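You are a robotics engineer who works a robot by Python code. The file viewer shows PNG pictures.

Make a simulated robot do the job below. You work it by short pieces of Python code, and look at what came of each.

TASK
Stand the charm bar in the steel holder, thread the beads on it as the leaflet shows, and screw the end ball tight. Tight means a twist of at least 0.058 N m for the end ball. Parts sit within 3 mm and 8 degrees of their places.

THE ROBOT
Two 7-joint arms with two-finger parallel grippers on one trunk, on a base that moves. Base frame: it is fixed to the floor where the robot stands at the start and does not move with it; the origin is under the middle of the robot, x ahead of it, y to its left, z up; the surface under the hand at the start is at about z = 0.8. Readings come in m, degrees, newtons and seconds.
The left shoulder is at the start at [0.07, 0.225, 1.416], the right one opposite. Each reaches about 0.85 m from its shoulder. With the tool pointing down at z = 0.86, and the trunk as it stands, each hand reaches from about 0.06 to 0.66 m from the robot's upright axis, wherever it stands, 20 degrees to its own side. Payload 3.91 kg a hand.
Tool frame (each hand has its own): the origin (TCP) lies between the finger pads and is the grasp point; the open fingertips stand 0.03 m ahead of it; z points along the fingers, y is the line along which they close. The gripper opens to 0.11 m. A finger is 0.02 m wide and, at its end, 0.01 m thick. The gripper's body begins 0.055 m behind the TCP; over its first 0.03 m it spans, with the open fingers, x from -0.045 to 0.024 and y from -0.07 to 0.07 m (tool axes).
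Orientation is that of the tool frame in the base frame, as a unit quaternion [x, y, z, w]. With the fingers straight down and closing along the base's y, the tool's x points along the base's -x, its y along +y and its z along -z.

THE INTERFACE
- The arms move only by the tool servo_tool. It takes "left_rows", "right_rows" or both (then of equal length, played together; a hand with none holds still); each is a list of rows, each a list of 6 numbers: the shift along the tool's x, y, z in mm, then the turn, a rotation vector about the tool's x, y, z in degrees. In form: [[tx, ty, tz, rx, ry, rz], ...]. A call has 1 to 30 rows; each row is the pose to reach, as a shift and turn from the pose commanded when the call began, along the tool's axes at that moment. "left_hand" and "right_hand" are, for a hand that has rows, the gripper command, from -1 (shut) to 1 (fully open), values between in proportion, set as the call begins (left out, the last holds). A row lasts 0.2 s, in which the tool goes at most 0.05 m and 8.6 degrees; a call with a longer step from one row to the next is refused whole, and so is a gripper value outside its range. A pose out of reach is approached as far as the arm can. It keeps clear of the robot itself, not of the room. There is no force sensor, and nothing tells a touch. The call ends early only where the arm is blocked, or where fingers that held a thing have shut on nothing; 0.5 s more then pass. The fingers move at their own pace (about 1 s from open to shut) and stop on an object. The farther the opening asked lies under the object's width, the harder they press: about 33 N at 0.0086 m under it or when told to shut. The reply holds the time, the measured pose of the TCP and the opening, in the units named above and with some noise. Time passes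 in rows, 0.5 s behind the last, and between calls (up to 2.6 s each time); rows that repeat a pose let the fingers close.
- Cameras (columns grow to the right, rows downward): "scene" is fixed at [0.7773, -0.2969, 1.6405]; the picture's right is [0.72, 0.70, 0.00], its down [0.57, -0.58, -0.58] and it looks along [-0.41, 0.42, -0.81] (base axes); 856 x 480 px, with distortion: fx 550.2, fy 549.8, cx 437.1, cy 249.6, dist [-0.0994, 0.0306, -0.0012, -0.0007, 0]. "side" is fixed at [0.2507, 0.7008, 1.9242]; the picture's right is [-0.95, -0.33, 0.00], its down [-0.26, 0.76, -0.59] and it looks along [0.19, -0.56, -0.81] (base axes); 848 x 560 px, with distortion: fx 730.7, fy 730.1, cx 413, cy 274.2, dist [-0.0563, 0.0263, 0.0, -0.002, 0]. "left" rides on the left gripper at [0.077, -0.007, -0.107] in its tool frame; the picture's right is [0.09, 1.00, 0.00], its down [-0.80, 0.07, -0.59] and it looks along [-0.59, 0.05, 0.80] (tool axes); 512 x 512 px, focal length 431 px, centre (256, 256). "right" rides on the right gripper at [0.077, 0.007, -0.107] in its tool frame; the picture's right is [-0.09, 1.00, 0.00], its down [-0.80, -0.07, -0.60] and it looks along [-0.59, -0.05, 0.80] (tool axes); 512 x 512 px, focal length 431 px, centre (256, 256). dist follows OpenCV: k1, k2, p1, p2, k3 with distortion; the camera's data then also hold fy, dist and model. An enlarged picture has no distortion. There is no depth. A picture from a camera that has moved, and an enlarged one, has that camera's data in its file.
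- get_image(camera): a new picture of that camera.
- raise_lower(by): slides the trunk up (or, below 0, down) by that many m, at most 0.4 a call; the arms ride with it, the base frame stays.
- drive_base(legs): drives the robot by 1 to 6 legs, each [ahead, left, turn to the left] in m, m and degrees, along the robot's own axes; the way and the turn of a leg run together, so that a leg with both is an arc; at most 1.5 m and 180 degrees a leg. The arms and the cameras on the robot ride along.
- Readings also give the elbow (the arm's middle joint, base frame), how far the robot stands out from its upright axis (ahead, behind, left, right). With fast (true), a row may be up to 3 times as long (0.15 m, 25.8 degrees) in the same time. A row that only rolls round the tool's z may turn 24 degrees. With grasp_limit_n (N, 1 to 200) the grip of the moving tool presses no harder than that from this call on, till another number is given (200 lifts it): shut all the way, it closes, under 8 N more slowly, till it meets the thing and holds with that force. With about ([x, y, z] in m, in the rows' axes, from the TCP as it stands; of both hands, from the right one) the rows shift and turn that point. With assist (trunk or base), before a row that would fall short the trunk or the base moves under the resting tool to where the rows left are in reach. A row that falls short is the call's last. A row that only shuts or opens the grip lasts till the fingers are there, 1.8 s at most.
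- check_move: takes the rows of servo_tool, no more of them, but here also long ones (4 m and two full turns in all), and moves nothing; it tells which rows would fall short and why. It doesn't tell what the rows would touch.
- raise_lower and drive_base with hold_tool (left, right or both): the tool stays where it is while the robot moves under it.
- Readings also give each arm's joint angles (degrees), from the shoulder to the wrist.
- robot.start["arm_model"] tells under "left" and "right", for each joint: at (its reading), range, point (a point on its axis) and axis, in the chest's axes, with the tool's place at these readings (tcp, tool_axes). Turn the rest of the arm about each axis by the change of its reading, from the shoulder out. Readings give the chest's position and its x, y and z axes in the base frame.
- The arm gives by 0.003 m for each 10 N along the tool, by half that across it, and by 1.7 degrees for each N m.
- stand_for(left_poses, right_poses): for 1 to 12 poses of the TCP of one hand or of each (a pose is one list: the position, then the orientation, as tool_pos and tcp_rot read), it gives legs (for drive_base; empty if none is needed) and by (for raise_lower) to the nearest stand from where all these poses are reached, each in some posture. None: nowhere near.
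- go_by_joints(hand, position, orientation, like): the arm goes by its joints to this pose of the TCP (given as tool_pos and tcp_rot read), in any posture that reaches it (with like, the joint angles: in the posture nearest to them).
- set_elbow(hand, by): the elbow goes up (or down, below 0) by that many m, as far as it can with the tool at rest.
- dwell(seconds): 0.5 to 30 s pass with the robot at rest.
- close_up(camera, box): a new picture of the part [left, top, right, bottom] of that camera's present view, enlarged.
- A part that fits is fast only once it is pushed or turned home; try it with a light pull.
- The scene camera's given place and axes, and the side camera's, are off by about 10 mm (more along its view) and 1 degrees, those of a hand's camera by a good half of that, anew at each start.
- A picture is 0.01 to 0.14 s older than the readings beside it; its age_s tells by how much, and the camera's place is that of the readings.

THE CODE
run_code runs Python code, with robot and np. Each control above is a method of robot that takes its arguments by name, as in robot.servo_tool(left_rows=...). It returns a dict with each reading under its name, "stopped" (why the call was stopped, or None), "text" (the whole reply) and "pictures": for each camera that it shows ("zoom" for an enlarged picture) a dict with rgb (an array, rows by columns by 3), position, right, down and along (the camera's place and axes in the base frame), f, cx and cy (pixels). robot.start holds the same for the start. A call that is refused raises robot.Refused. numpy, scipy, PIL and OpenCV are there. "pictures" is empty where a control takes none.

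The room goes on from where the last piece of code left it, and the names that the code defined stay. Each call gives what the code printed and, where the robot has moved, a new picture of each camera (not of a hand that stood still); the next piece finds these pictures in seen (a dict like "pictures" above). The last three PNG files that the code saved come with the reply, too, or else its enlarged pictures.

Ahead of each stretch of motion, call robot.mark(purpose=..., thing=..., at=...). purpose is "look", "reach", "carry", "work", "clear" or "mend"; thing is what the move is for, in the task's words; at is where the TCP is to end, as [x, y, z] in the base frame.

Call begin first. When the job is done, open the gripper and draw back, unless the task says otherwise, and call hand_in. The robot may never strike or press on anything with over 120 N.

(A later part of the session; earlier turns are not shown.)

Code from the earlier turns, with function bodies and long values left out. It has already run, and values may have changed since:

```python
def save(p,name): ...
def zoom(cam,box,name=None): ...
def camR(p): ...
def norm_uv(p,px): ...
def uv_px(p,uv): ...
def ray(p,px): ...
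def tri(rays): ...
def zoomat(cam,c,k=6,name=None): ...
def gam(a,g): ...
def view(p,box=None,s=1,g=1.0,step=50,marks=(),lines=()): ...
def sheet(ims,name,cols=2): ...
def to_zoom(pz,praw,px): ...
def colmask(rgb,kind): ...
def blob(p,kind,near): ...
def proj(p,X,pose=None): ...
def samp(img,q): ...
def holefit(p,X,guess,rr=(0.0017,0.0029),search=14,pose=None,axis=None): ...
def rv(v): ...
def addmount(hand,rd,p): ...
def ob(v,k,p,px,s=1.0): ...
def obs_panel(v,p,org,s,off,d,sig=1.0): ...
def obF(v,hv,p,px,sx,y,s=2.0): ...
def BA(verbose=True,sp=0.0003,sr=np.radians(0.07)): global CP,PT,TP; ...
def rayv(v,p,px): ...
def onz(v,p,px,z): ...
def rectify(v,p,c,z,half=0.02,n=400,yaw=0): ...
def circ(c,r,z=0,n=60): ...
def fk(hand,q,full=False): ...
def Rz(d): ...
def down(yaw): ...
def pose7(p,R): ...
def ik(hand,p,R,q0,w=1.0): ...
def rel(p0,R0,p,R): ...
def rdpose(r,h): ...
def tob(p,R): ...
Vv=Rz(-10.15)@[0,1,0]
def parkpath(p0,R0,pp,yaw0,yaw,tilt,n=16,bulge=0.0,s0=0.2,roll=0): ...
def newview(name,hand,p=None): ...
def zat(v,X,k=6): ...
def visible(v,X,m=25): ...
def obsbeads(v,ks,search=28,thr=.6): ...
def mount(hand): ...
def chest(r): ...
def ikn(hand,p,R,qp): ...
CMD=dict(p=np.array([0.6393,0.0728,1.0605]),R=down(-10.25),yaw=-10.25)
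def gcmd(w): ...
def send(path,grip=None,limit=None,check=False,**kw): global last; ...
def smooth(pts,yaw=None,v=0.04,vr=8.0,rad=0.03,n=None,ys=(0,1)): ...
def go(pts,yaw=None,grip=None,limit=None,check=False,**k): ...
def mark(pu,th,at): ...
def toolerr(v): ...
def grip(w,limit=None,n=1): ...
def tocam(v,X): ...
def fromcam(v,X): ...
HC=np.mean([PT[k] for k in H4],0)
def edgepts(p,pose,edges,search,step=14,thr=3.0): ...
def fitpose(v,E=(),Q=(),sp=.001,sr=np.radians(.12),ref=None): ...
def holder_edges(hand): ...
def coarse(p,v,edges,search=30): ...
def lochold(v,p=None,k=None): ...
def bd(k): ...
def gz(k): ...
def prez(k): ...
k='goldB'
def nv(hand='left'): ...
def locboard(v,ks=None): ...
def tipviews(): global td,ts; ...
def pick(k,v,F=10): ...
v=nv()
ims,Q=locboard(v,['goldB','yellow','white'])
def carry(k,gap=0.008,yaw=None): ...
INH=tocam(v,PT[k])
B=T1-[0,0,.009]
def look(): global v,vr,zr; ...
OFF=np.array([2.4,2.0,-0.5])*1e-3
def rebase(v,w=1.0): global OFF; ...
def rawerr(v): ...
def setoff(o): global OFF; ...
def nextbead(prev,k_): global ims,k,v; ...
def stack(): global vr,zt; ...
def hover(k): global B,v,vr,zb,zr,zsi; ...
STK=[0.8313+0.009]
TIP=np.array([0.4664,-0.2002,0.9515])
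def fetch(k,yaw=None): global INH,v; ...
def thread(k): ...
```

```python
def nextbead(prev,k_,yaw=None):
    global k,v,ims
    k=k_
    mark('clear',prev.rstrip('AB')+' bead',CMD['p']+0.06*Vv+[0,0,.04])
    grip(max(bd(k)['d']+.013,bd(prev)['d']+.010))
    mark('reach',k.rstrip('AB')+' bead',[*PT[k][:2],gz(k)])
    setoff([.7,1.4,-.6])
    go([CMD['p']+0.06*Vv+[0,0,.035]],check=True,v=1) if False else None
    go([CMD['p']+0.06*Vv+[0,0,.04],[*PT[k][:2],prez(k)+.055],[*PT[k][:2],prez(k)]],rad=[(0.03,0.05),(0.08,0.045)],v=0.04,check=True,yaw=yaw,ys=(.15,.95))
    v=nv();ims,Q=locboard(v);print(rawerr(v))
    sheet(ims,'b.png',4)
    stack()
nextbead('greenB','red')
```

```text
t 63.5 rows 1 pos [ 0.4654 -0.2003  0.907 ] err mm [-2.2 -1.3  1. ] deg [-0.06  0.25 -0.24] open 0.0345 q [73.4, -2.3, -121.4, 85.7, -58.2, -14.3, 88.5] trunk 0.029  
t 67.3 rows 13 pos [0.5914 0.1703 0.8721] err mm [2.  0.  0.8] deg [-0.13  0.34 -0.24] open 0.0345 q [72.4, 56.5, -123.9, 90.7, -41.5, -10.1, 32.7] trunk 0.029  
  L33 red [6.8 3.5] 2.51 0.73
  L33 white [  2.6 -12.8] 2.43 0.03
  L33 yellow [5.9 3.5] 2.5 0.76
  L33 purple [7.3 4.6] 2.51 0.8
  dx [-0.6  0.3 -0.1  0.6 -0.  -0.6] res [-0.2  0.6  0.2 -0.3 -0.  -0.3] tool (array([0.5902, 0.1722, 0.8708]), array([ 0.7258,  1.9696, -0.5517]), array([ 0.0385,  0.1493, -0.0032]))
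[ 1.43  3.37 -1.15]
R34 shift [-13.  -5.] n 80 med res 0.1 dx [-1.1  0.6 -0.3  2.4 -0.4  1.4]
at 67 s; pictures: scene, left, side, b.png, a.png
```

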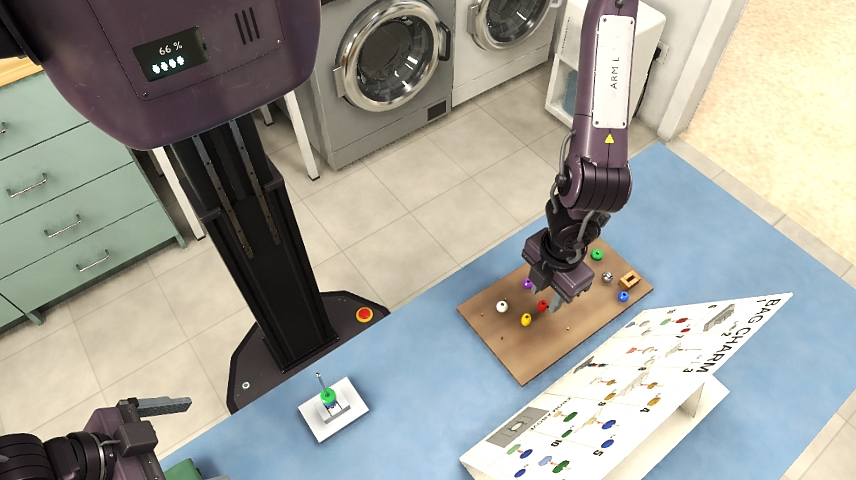

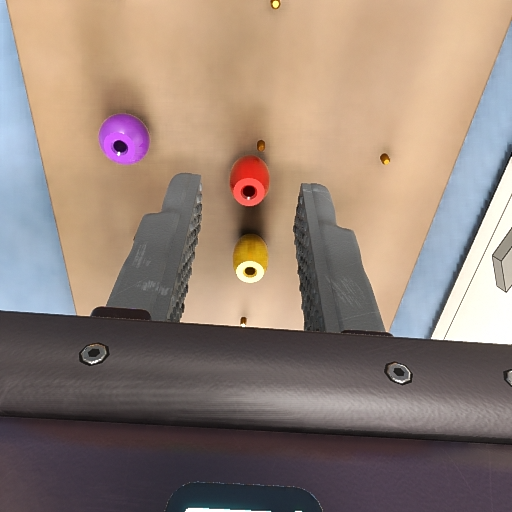

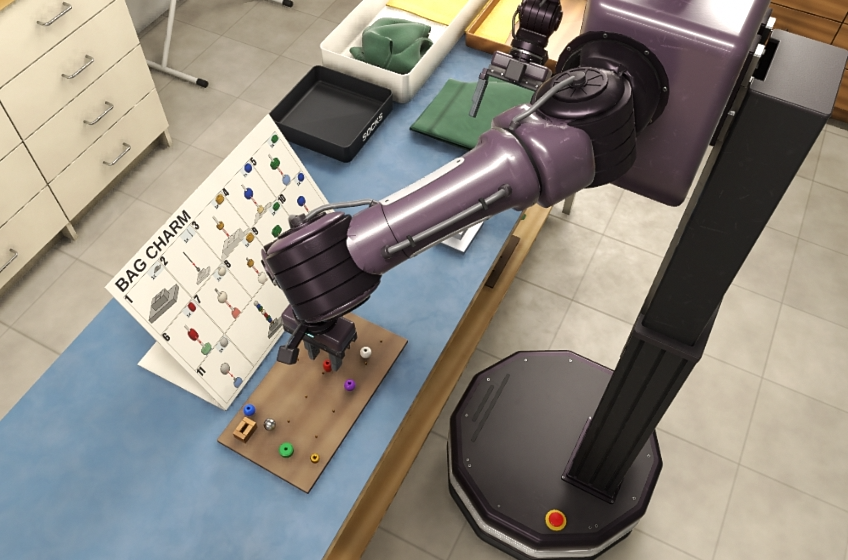

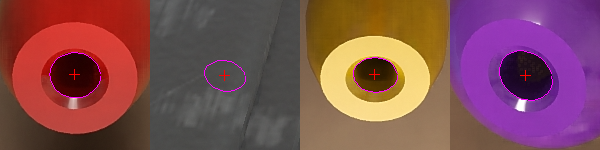

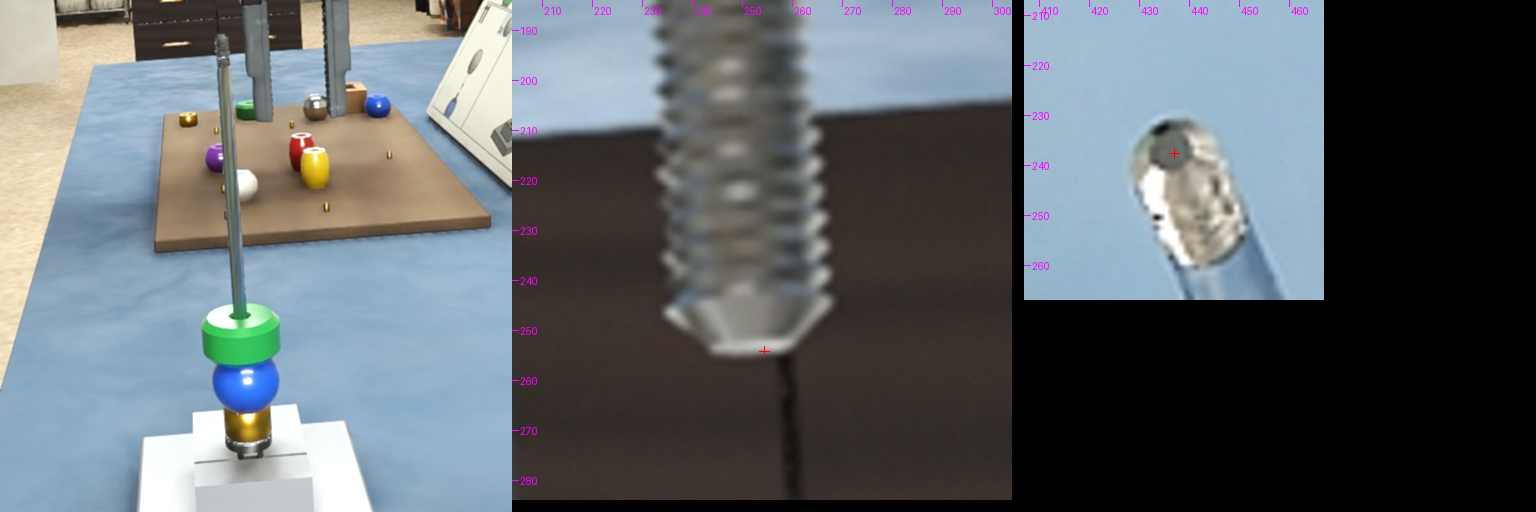

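```python
fetch(k)
```

```text
t 68.6 rows 4 pos [0.5873 0.1683 0.8443] err mm [-2.1 -2.   1. ] deg [ 0.1   0.23 -0.15] open 0.0345 q [66.1, 53.8, -120.3, 85.6, -39.5, -10.4, 31.0] trunk 0.029  
t 70.7 rows 1 pos [0.5884 0.168  0.8453] err mm [-1.  -2.3  2. ] deg [ 0.25  0.06 -0.24] open 0.016 q [66.1, 53.8, -120.3, 85.9, -39.5, -10.9, 31.1] trunk 0.029  
  L35 red [-15.1   1.7] 2.51 0.57
  L35 yellow [-6.2 -2.2] 2.51 0.66
  L35 purple [-6.7 -2.9] 2.52 0.8
  dx [ 0.6 -0.1  0.1 -0.4  0.5  1. ] res [11.5 -5.4 -0.3  0.3 -0.   0.4] tool (array([0.5885, 0.1688, 0.8445]), array([-0.9221, -1.4679,  1.1482]), array([0.1864, 0.0124, 0.0198]))
raw [0.29 1.31 0.16]
in hand [0.0016 0.0007 0.0162]
t 74.8 rows 15 pos [ 0.4665 -0.2004  0.9962] err mm [ 0.1 -0.2  0.7] deg [ 0.03  0.32 -0.15] open 0.016 q [82.9, 1.3, -113.3, 98.4, -67.5, -10.3, 96.4] trunk 0.029  
L36 shift [-1. 16.] n 92 med res 0.11 dx [ 0.2  1.4 -0.6  1.5 -0.4 -0.9]
R37 shift [-13.  -4.] n 74 med res 0.11 dx [-1.1  0.5 -0.4  2.5 -0.4  1.4]
(array([ 0.4675, -0.1993,  0.9947]), array([ 1.0668,  0.9351, -0.7742]), array([-0.0089,  0.2491, -0.0032])) raw [ 3.07  2.34 -1.37]
hole moved px [-10.1863   5.1487] 0.5325829912749616
bead bottom [ 0.4683 -0.1979  0.9576] minus tip [1.9228 2.3476 6.069 ]
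at 75 s; pictures: scene, left, side, a.png
```

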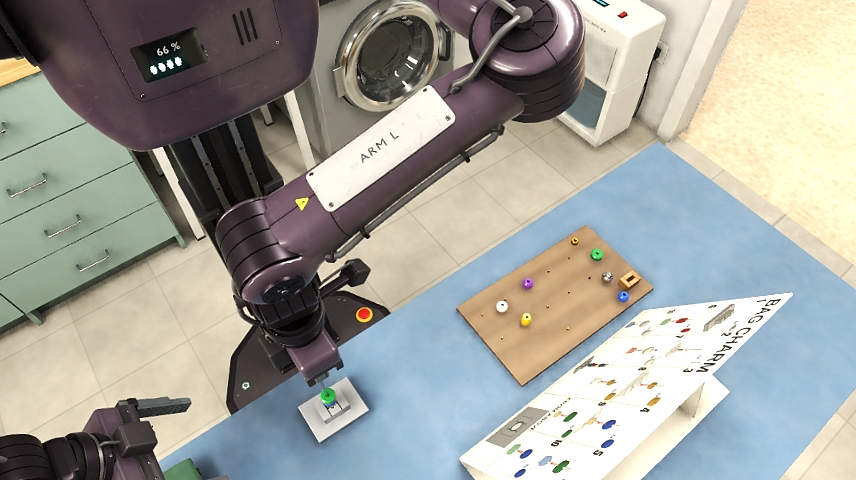

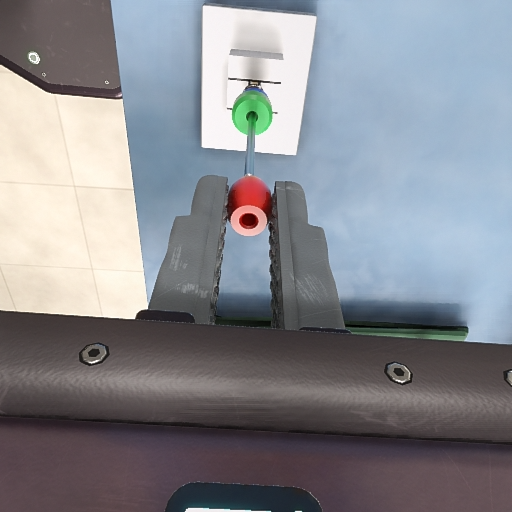

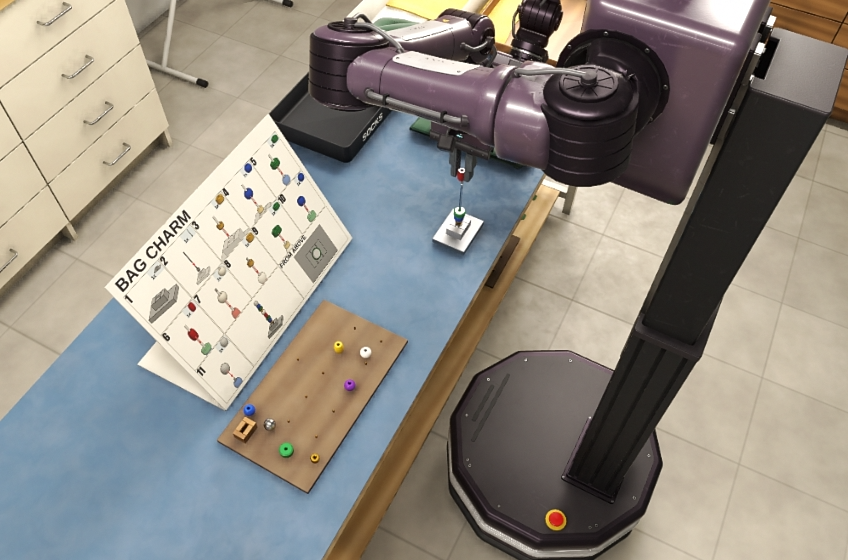

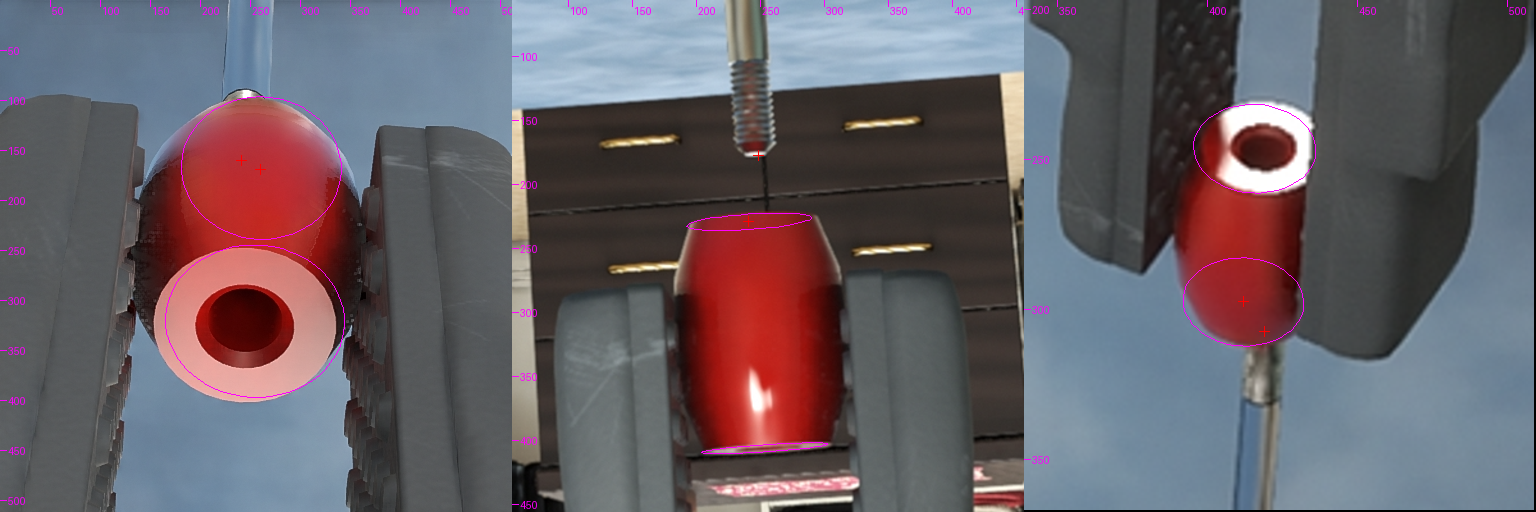

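```python
def nudge(dpx):
    global B,INH
    X=fromcam(v,INH);X2=onz(v,zb,proj(zb,X,CP[v])+dpx,X[2]);B=B+X2-X;INH=tocam(v,X2);print((B-TIP)*1e3)
nudge(np.array([-6.5,4.5]));thread(k)
```

```text
[1.4424 2.0243 6.069 ]
t 77.7 rows 13 pos [ 0.4664 -0.2031  0.9061] err mm [-0.5 -1.4 -0.2] deg [ 0.03  0.32 -0.15] open 0.016 q [73.5, -2.7, -121.4, 85.3, -58.1, -13.9, 88.6] trunk 0.029  
L38 shift [ 5. -3.] n 83 med res 0.11 dx [-0.5 -0.3 -0.7  0.2  0.2  0.4]
R39 shift [2. 5.] n 76 med res 0.12 dx [-0.1 -0.9 -0.8  1.8  0.7 -0.9]
(array([ 0.4664, -0.2012,  0.9055]), array([-0.5192,  0.5083, -0.7104]), array([ 0.0143,  0.1686, -0.0063]))
raw [ 1.48  1.91 -1.31] bead bottom 0.868390598783383 stack top 0.8683000000000001
at 78 s; pictures: scene, left, side, a.png
```

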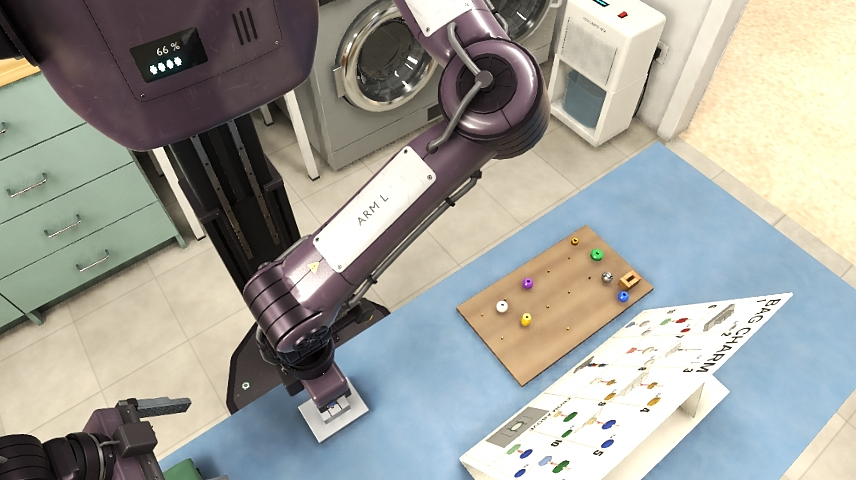

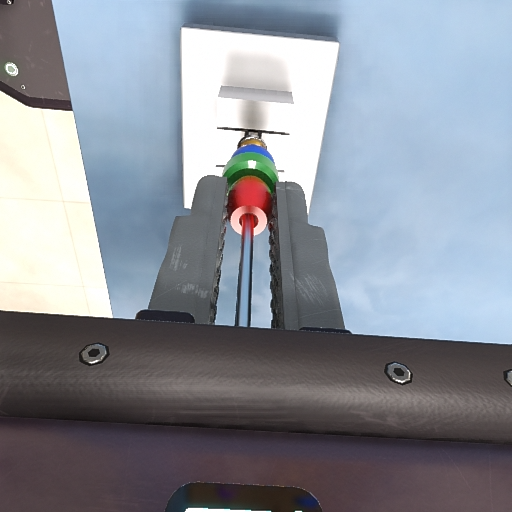

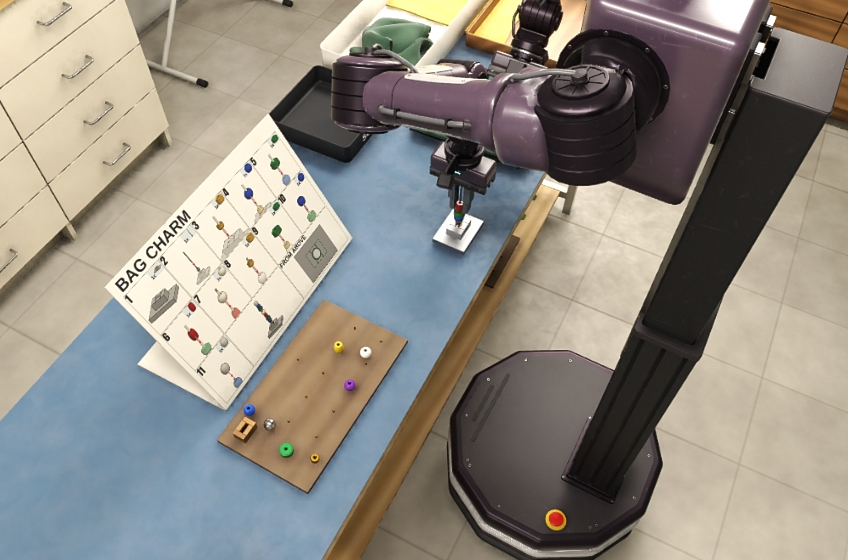

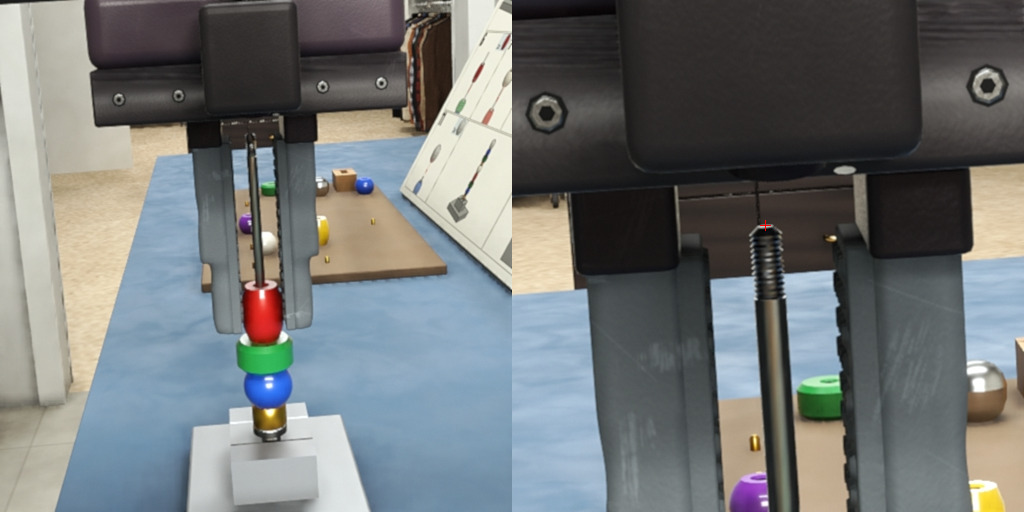

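```python
nextbead('red','white')
```

```text
t 78.5 rows 1 pos [ 0.4662 -0.2025  0.9061] err mm [-0.7 -0.8 -0.2] deg [-0.06  0.25 -0.24] open 0.0329 q [73.5, -2.8, -121.3, 85.2, -58.3, -13.8, 88.6] trunk 0.029  
t 81.9 rows 12 pos [0.5391 0.1213 0.8653] err mm [ 0.8 -0.9  0. ] deg [-0.13  0.34 -0.24] open 0.0329 q [69.7, 53.4, -124.5, 98.6, -40.6, -18.4, 40.6] trunk 0.029  
  L40 white [-1.1 -4.2] 2.52 0.7
  L40 yellow [-2.9 -4.3] 2.52 0.74
  dx [ 0.1 -0.1  0.6 -0.2 -0.1 -0.1] res [-0.1  0.   0.1  0. ] tool (array([0.5391, 0.1221, 0.8648]), array([ 0.7997, -0.0688, -0.4588]), array([-0.0016,  0.3704, -0.0741]))
[ 1.5   1.33 -1.06]
R41 shift [-2. -1.] n 77 med res 0.1 dx [-0.1  0.8 -0.7  1.4 -0.3  0.4]
at 82 s; pictures: scene, left, side, b.png, a.png
```

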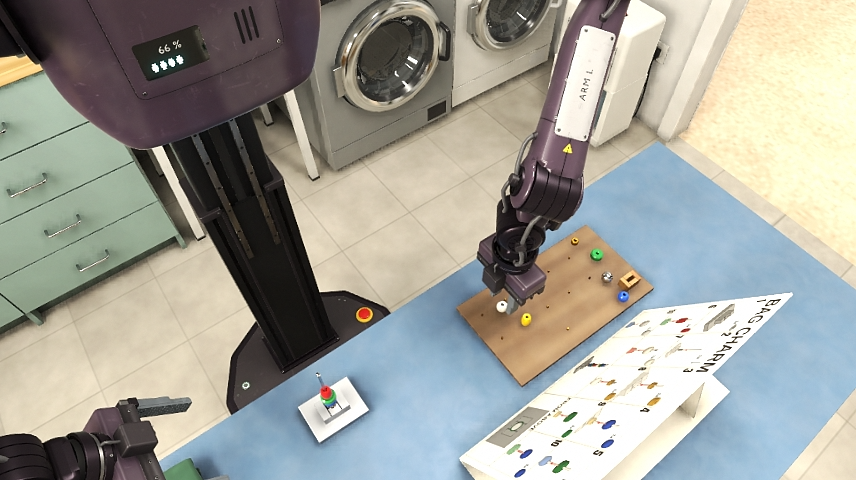

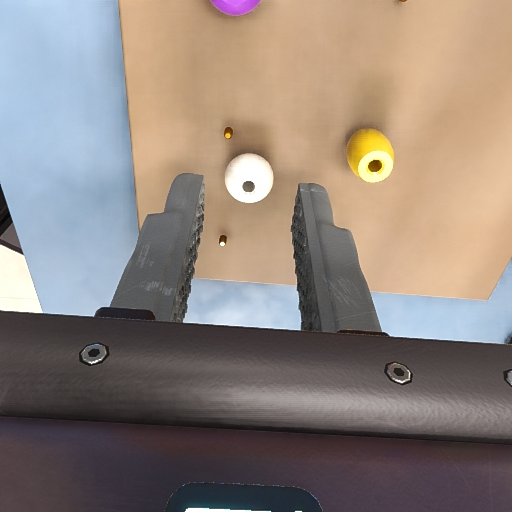

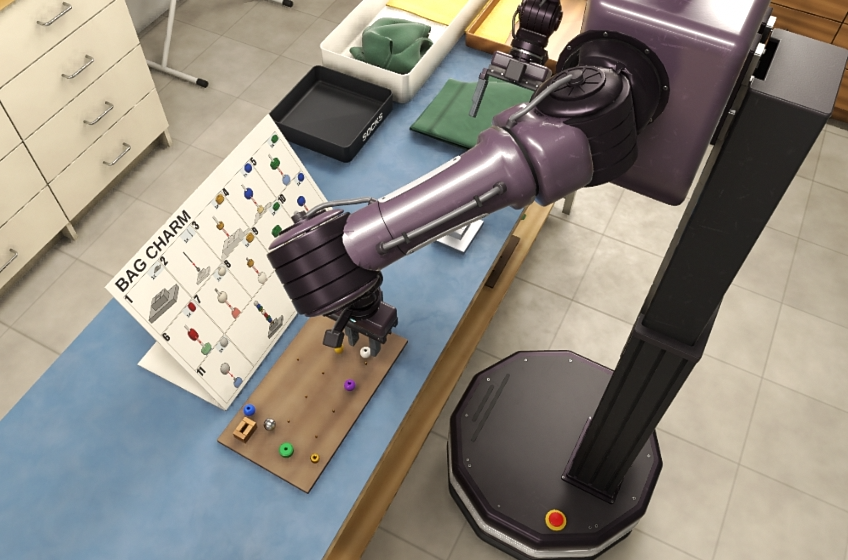

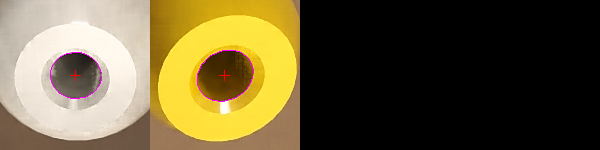

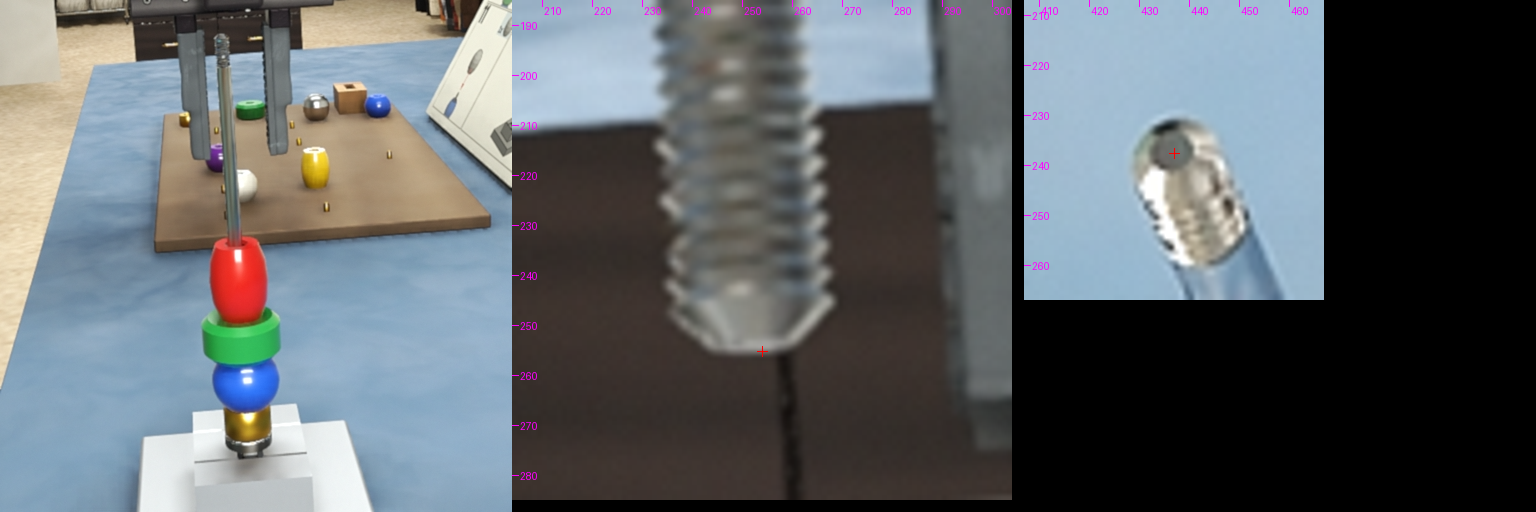

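```python
def fetch(k,yaw=None):
    global v,INH
    rebase(v,0.4)
    go([[*PT[k][:2],gz(k)-.0005]],v=0.012);r=grip(0,limit=10)
    assert abs(r['left_opening']-bd(k)['d']+.001)<.0025
    v=nv();ims,Q=locboard(v);print('raw',rawerr(v));INH=tocam(v,PT[k]);e=TP[v][0].T@(PT[k]-TP[v][1]);print('in hand',e)
    assert np.linalg.norm(e[:2])<.003
    setoff([2.1,1.6,-.8]);carry(k,yaw=yaw);hover(k)
fetch(k)
```

```text
t 83.1 rows 4 pos [0.5383 0.122  0.8388] err mm [-0.  -0.2 -0.5] deg [-0.06  0.25 -0.24] open 0.0329 q [64.5, 51.5, -121.7, 93.8, -38.7, -18.4, 38.2] trunk 0.029  
t 84.8 rows 1 pos [0.5383 0.1215 0.8422] err mm [-0.  -0.7  2.9] deg [0.1  0.23 0.01] open 0.0187 q [64.5, 51.6, -121.7, 94.2, -38.7, -18.8, 38.3] trunk 0.029  
  L42 white [ 6.3 -1.8] 2.54 0.54
  L42 yellow [7.8 1.2] 2.54 0.72
  dx [-0.5  0.  -0.2  0.1  0.3 -0.1] res [-0. -0.] tool (array([0.5385, 0.1227, 0.8403]), array([0.1237, 0.4524, 1.0424]), array([0.109 , 0.1453, 0.0342]))
raw [1.14 1.82 0.26]
in hand [-0.0005  0.      0.018 ]
t 88.6 rows 14 pos [ 0.4659 -0.2009  0.9932] err mm [-0.5 -0.7  1.2] deg [ 0.1   0.24 -0.08] open 0.0187 q [82.3, 1.0, -113.2, 97.9, -67.8, -10.7, 96.5] trunk 0.029  
L43 shift [2. 3.] n 93 med res 0.09 dx [-0.3 -0.1 -0.4  1.   0.1  0.7]
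R44 shift [-3. -5.] n 75 med res 0.1 dx [ 0.1  0.1 -0.5  3.  -0.7  1.5]
(array([ 0.466 , -0.1998,  0.993 ]), array([-0.3894,  0.4081,  1.0217]), array([ 0.1406,  0.2014, -0.0406])) raw [1.71 2.01 0.22]
hole moved px [-0.5926 -3.2917] 0.5382927793470144
bead bottom [ 0.4659 -0.2002  0.96  ] minus tip [-0.5314 -0.0342  8.4792]
at 89 s; pictures: scene, left, side, a.png
```

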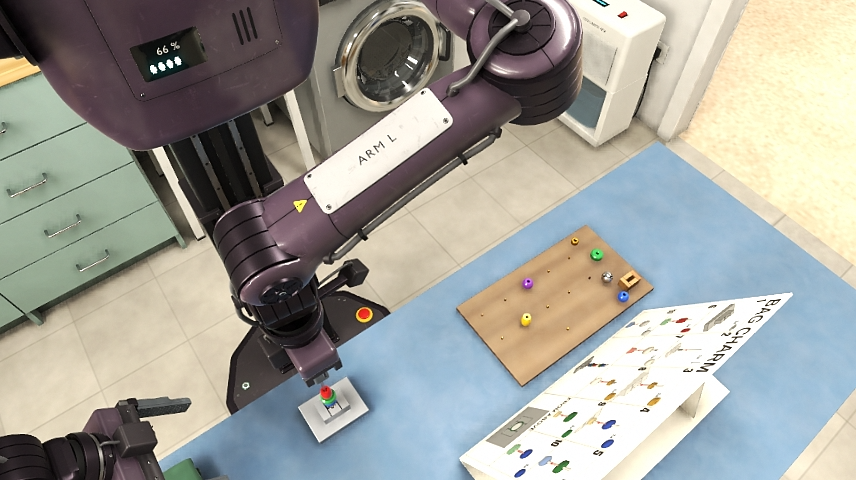

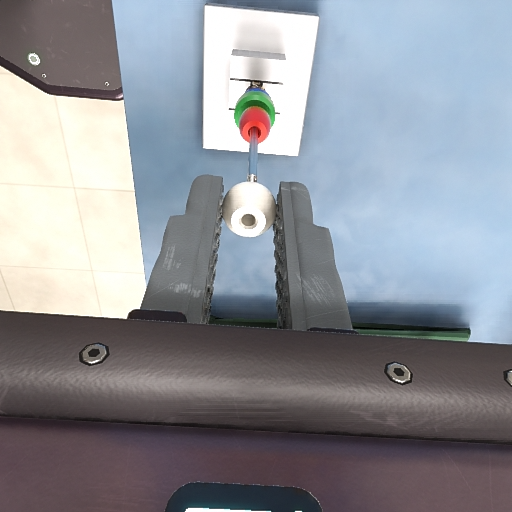

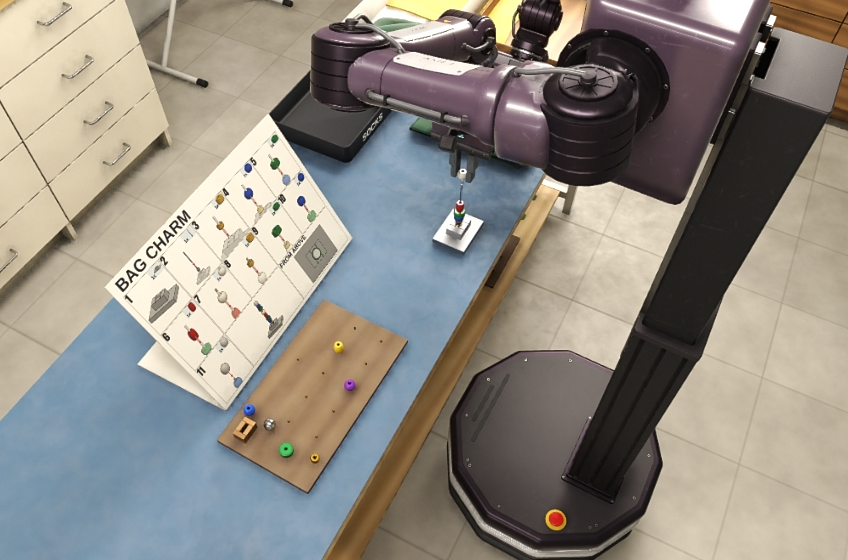

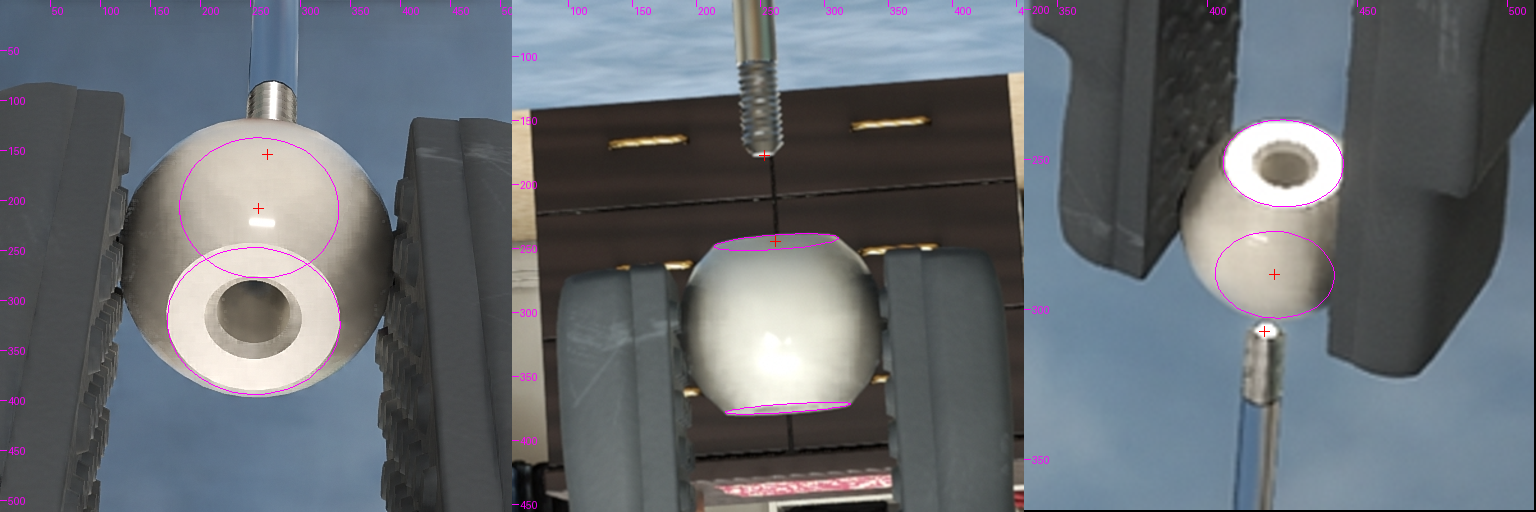

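```python
TIP[0]=0.4665;nudge(np.array([-.6,-3.3]));thread(k)
```

```text
[-0.6455  0.2382  8.4792]
t 91.2 rows 11 pos [ 0.4664 -0.2024  0.9246] err mm [-1.2 -2.3  0.5] deg [0.1  0.23 0.01] open 0.0187 q [75.6, -1.9, -119.8, 88.3, -60.3, -13.5, 90.5] trunk 0.029  
L45 shift [-4. -7.] n 95 med res 0.12 dx [ 0.2 -1.2 -1.5 -0.5 -0.7 -0. ]
R46 shift [-3. -5.] n 77 med res 0.12 dx [ 0.1  0.  -0.4  2.7 -0.8  1.4]
(array([ 0.4674, -0.2005,  0.9242]), array([-0.1935, -0.3828,  0.0293]), array([0.1995, 0.1261, 0.0044]))
raw [ 1.91  1.22 -0.77] bead bottom 0.891128991879625 stack top 0.8903000000000001
at 91 s; pictures: scene, left, side, a.png
```

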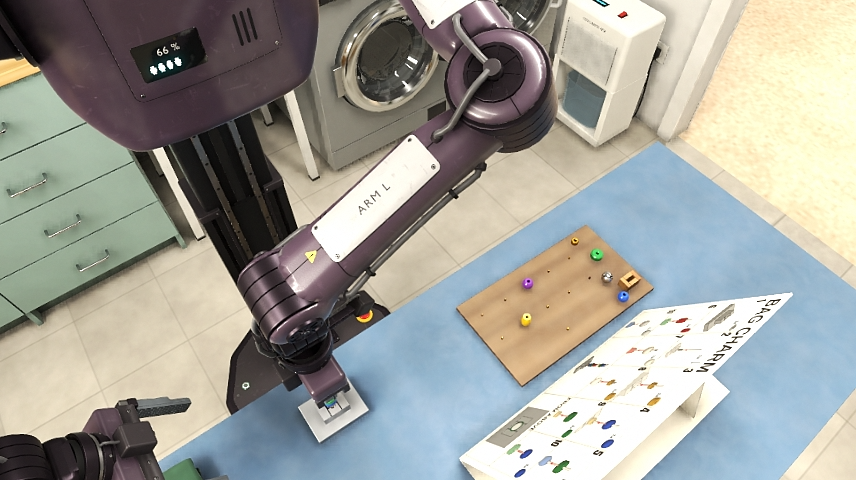

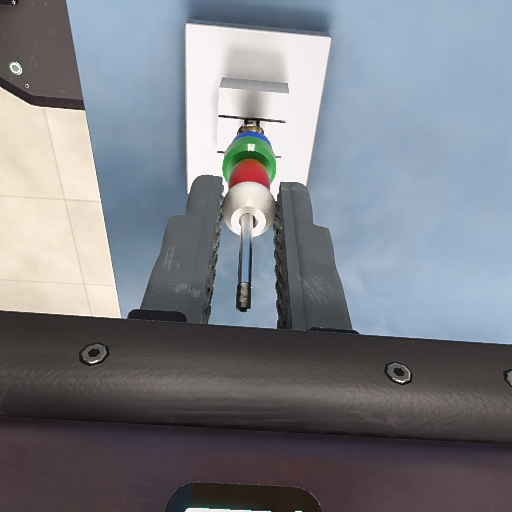

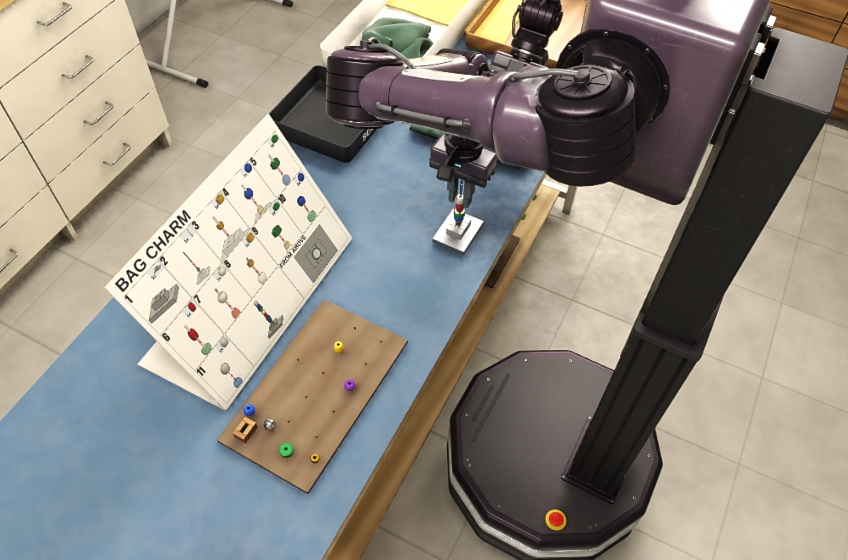

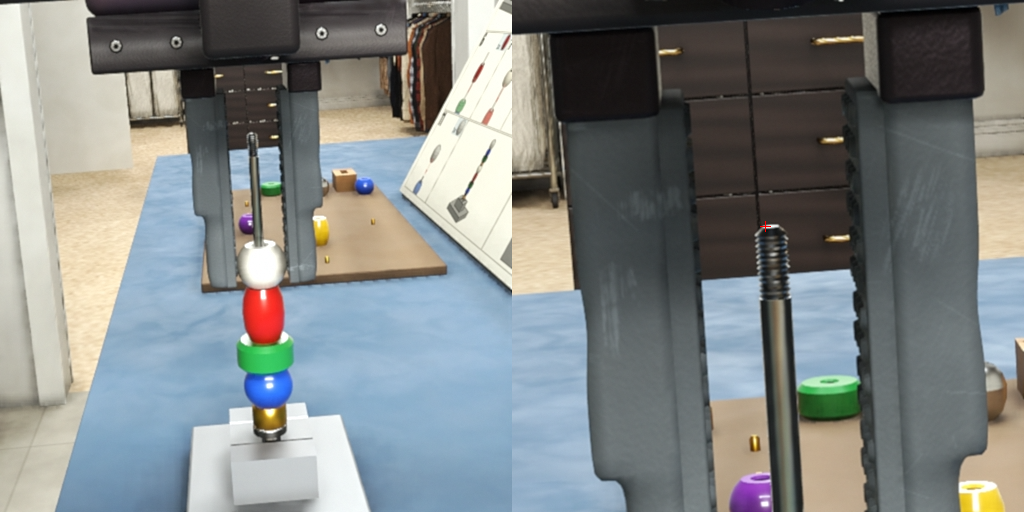

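```python
nextbead('white','goldA')
```

```text
t 92.0 rows 1 pos [ 0.4688 -0.201   0.9246] err mm [ 1.2 -0.9  0.5] deg [0.19 0.31 0.01] open 0.03 q [75.6, -1.8, -119.8, 88.3, -60.3, -13.4, 90.4] trunk 0.029  
t 96.4 rows 17 pos [0.5469 0.3285 0.8593] err mm [ 1.  -0.9  1.2] deg [0.1  0.23 0.01] open 0.03 q [64.5, 74.2, -121.5, 84.9, -33.8, -2.6, 11.5] trunk 0.029  
  L47 goldA [3.3 5.5] 2.49 0.84
  L47 greenA [-1.8  5. ] 2.5 0.84
  dx [-0.1  1.1  1.1  0.4 -0.5 -1.1] res [-0.3 -0.4  0.3  0.3] tool (array([0.5471, 0.3298, 0.8589]), array([1.2376, 0.3466, 0.7953]), array([ 0.1845,  0.1799, -0.0336]))
[1.94 1.75 0.2 ]
R48 shift [-1. -4.] n 80 med res 0.11 dx [ 0.1  0.4 -0.4  2.  -0.5  0.5]
at 96 s; pictures: scene, left, side, b.png, a.png
```

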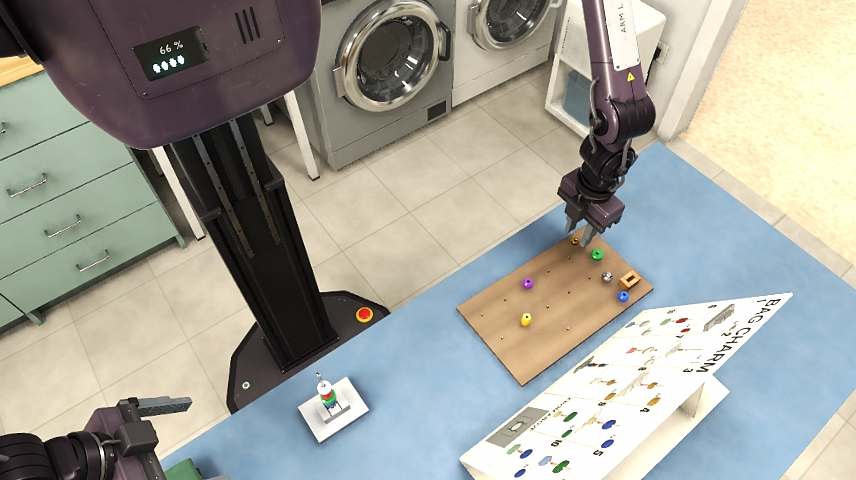

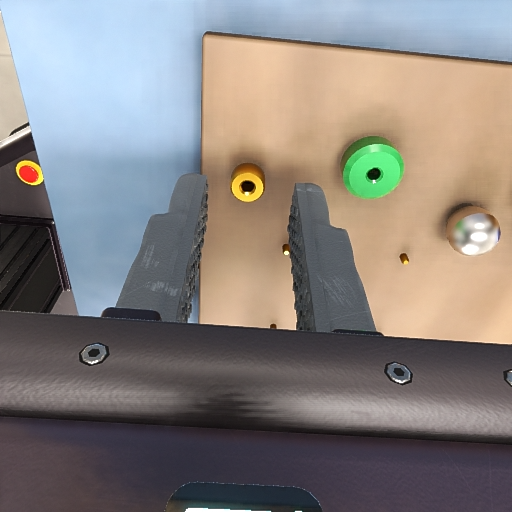

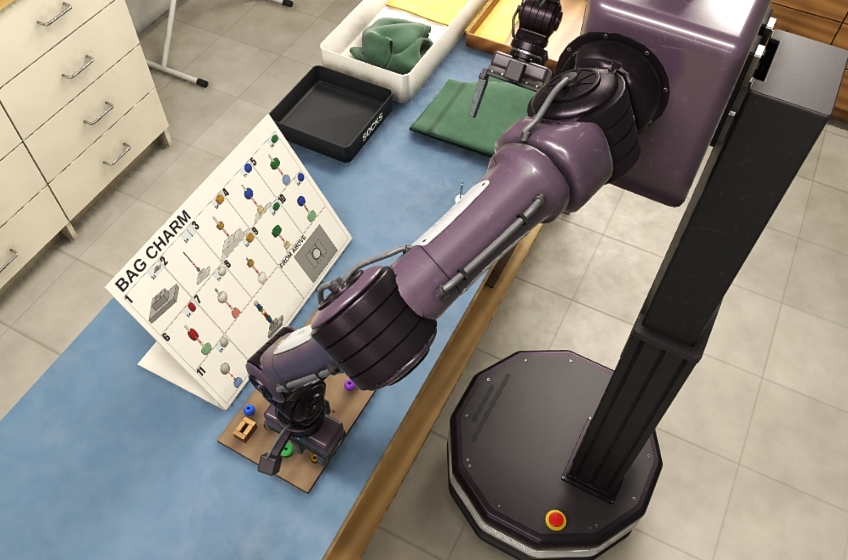

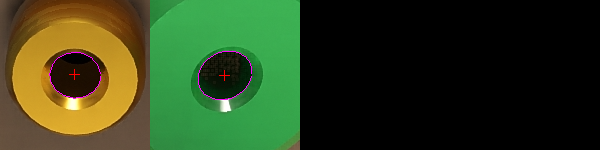

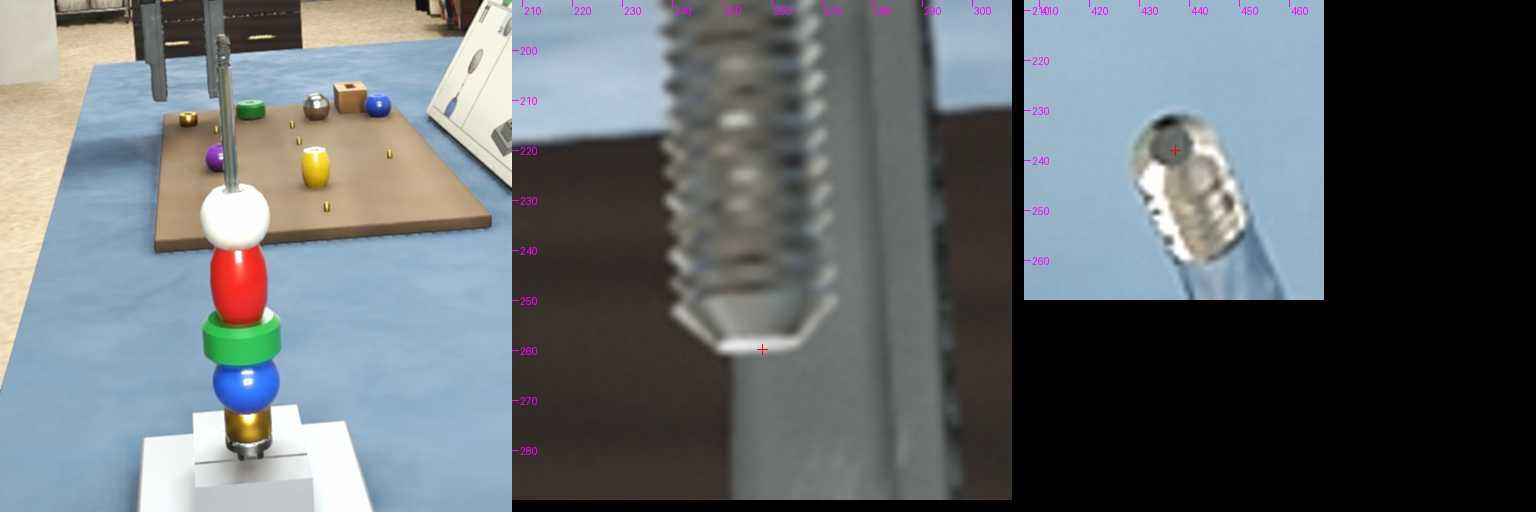

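```python
vballA=v;zballA=zat(v,PT['ball']);fetch(k)
```

```text
t 97.2 rows 2 pos [0.5461 0.3276 0.8381] err mm [ 0.2 -1.8 -0.3] deg [ 0.1   0.24 -0.08] open 0.03 q [61.2, 70.9, -121.7, 81.2, -30.7, -1.6, 12.4] trunk 0.029  
t 99.2 rows 1 pos [0.5461 0.3277 0.8384] err mm [ 0.2 -1.7  0. ] deg [ 0.1   0.24 -0.08] open 0.0126 q [61.1, 71.0, -121.5, 81.2, -30.6, -1.5, 12.3] trunk 0.029  
  L49 goldA [11.3  2.4] 2.54 0.67
  L49 greenA [10.   1.9] 2.52 0.85
  dx [-0.9  0.4  0.3  0.2  0.  -0.9] res [-0.2 -0.2  0.1  0.2] tool (array([0.5459, 0.3295, 0.839 ]), array([0.0627, 0.1029, 0.5887]), array([ 0.1181,  0.1198, -0.0695]))
raw [1.26 1.64 0.31]
in hand [-0.0002  0.      0.0239]
t 104.2 rows 19 pos [ 0.4644 -0.2019  0.9928] err mm [-2.1 -1.7  1.5] deg [ 0.1   0.24 -0.08] open 0.0126 q [83.4, 0.3, -114.3, 98.2, -66.7, -9.9, 97.2] trunk 0.029  
L50 shift [ 2. -6.] n 93 med res 0.09 dx [-0.4 -0.7  0.3 -0.4  0.5  1. ]
R51 shift [-3.  4.] n 76 med res 0.11 dx [-0.2  0.5 -1.5  1.8 -0.1  0.5]
(array([ 0.4646, -0.2003,  0.9923]), array([-1.9328, -0.1396,  0.9537]), array([ 0.1626,  0.155 , -0.0834])) raw [0.17 1.46 0.15]
hole moved px [14.8468  6.3   ] 0.2999778438680696
bead bottom [ 0.4645 -0.2004  0.9604] minus tip [-2.0102 -0.224   8.8649]
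at 104 s; pictures: scene, left, side, a.png
```

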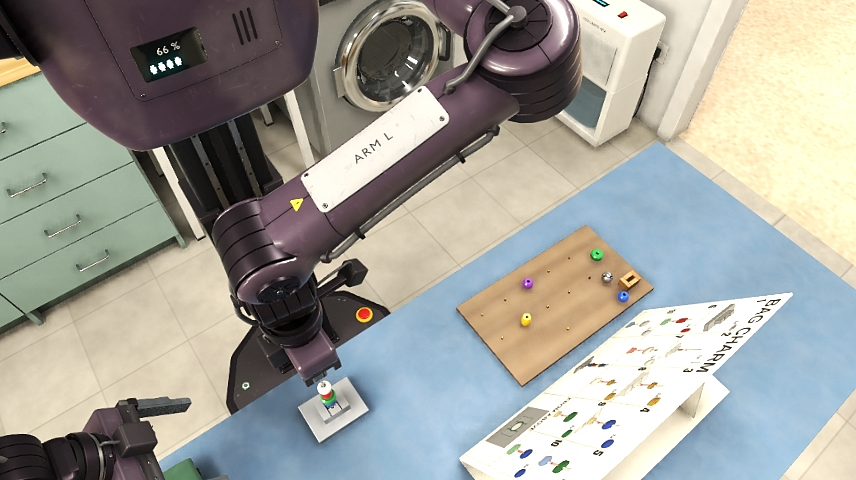

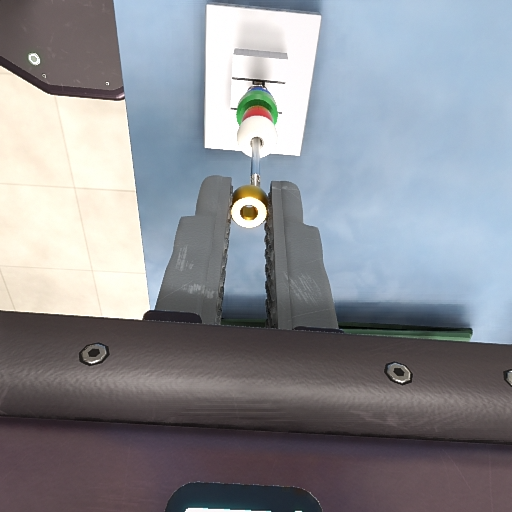

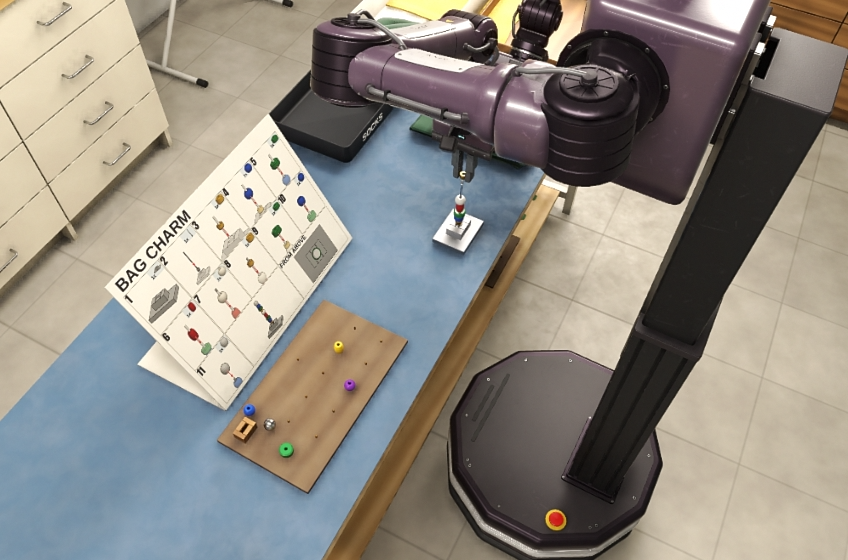

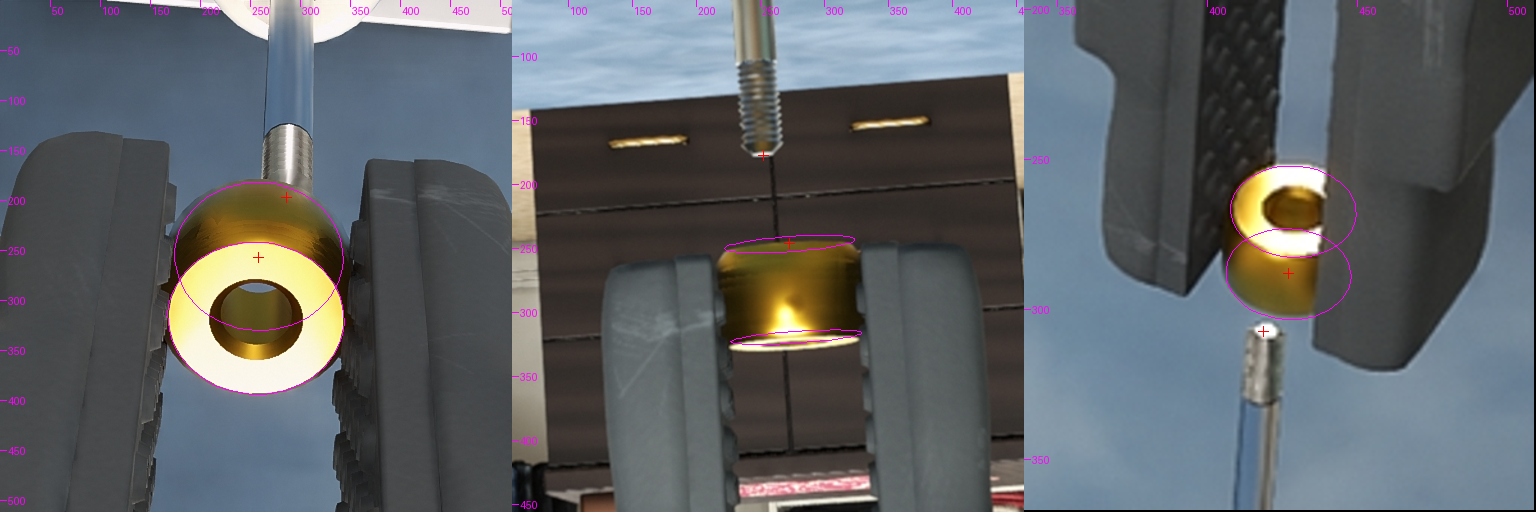

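```python
thread(k)
```

```text
t 106.4 rows 10 pos [ 0.4652 -0.2015  0.9395] err mm [-2.5 -1.5  0.5] deg [ 0.1   0.24 -0.08] open 0.0126 q [77.4, -1.4, -118.9, 90.9, -61.6, -13.0, 92.2] trunk 0.029  
L52 shift [ 4. -3.] n 103 med res 0.1 dx [-0.4 -0.4 -0.5 -0.3  0.  -0.5]
R53 shift [-4.  4.] n 77 med res 0.11 dx [-0.2  0.6 -1.5  1.8 -0.1  0.9]
(array([ 0.4658, -0.1999,  0.939 ]), array([-1.9267,  0.078 ,  0.0424]), array([ 0.1849,  0.1025, -0.0323]))
raw [ 0.17  1.68 -0.76] bead bottom 0.9071422635034804 stack top 0.9063000000000001
at 106 s; pictures: scene, left, side, a.png
```

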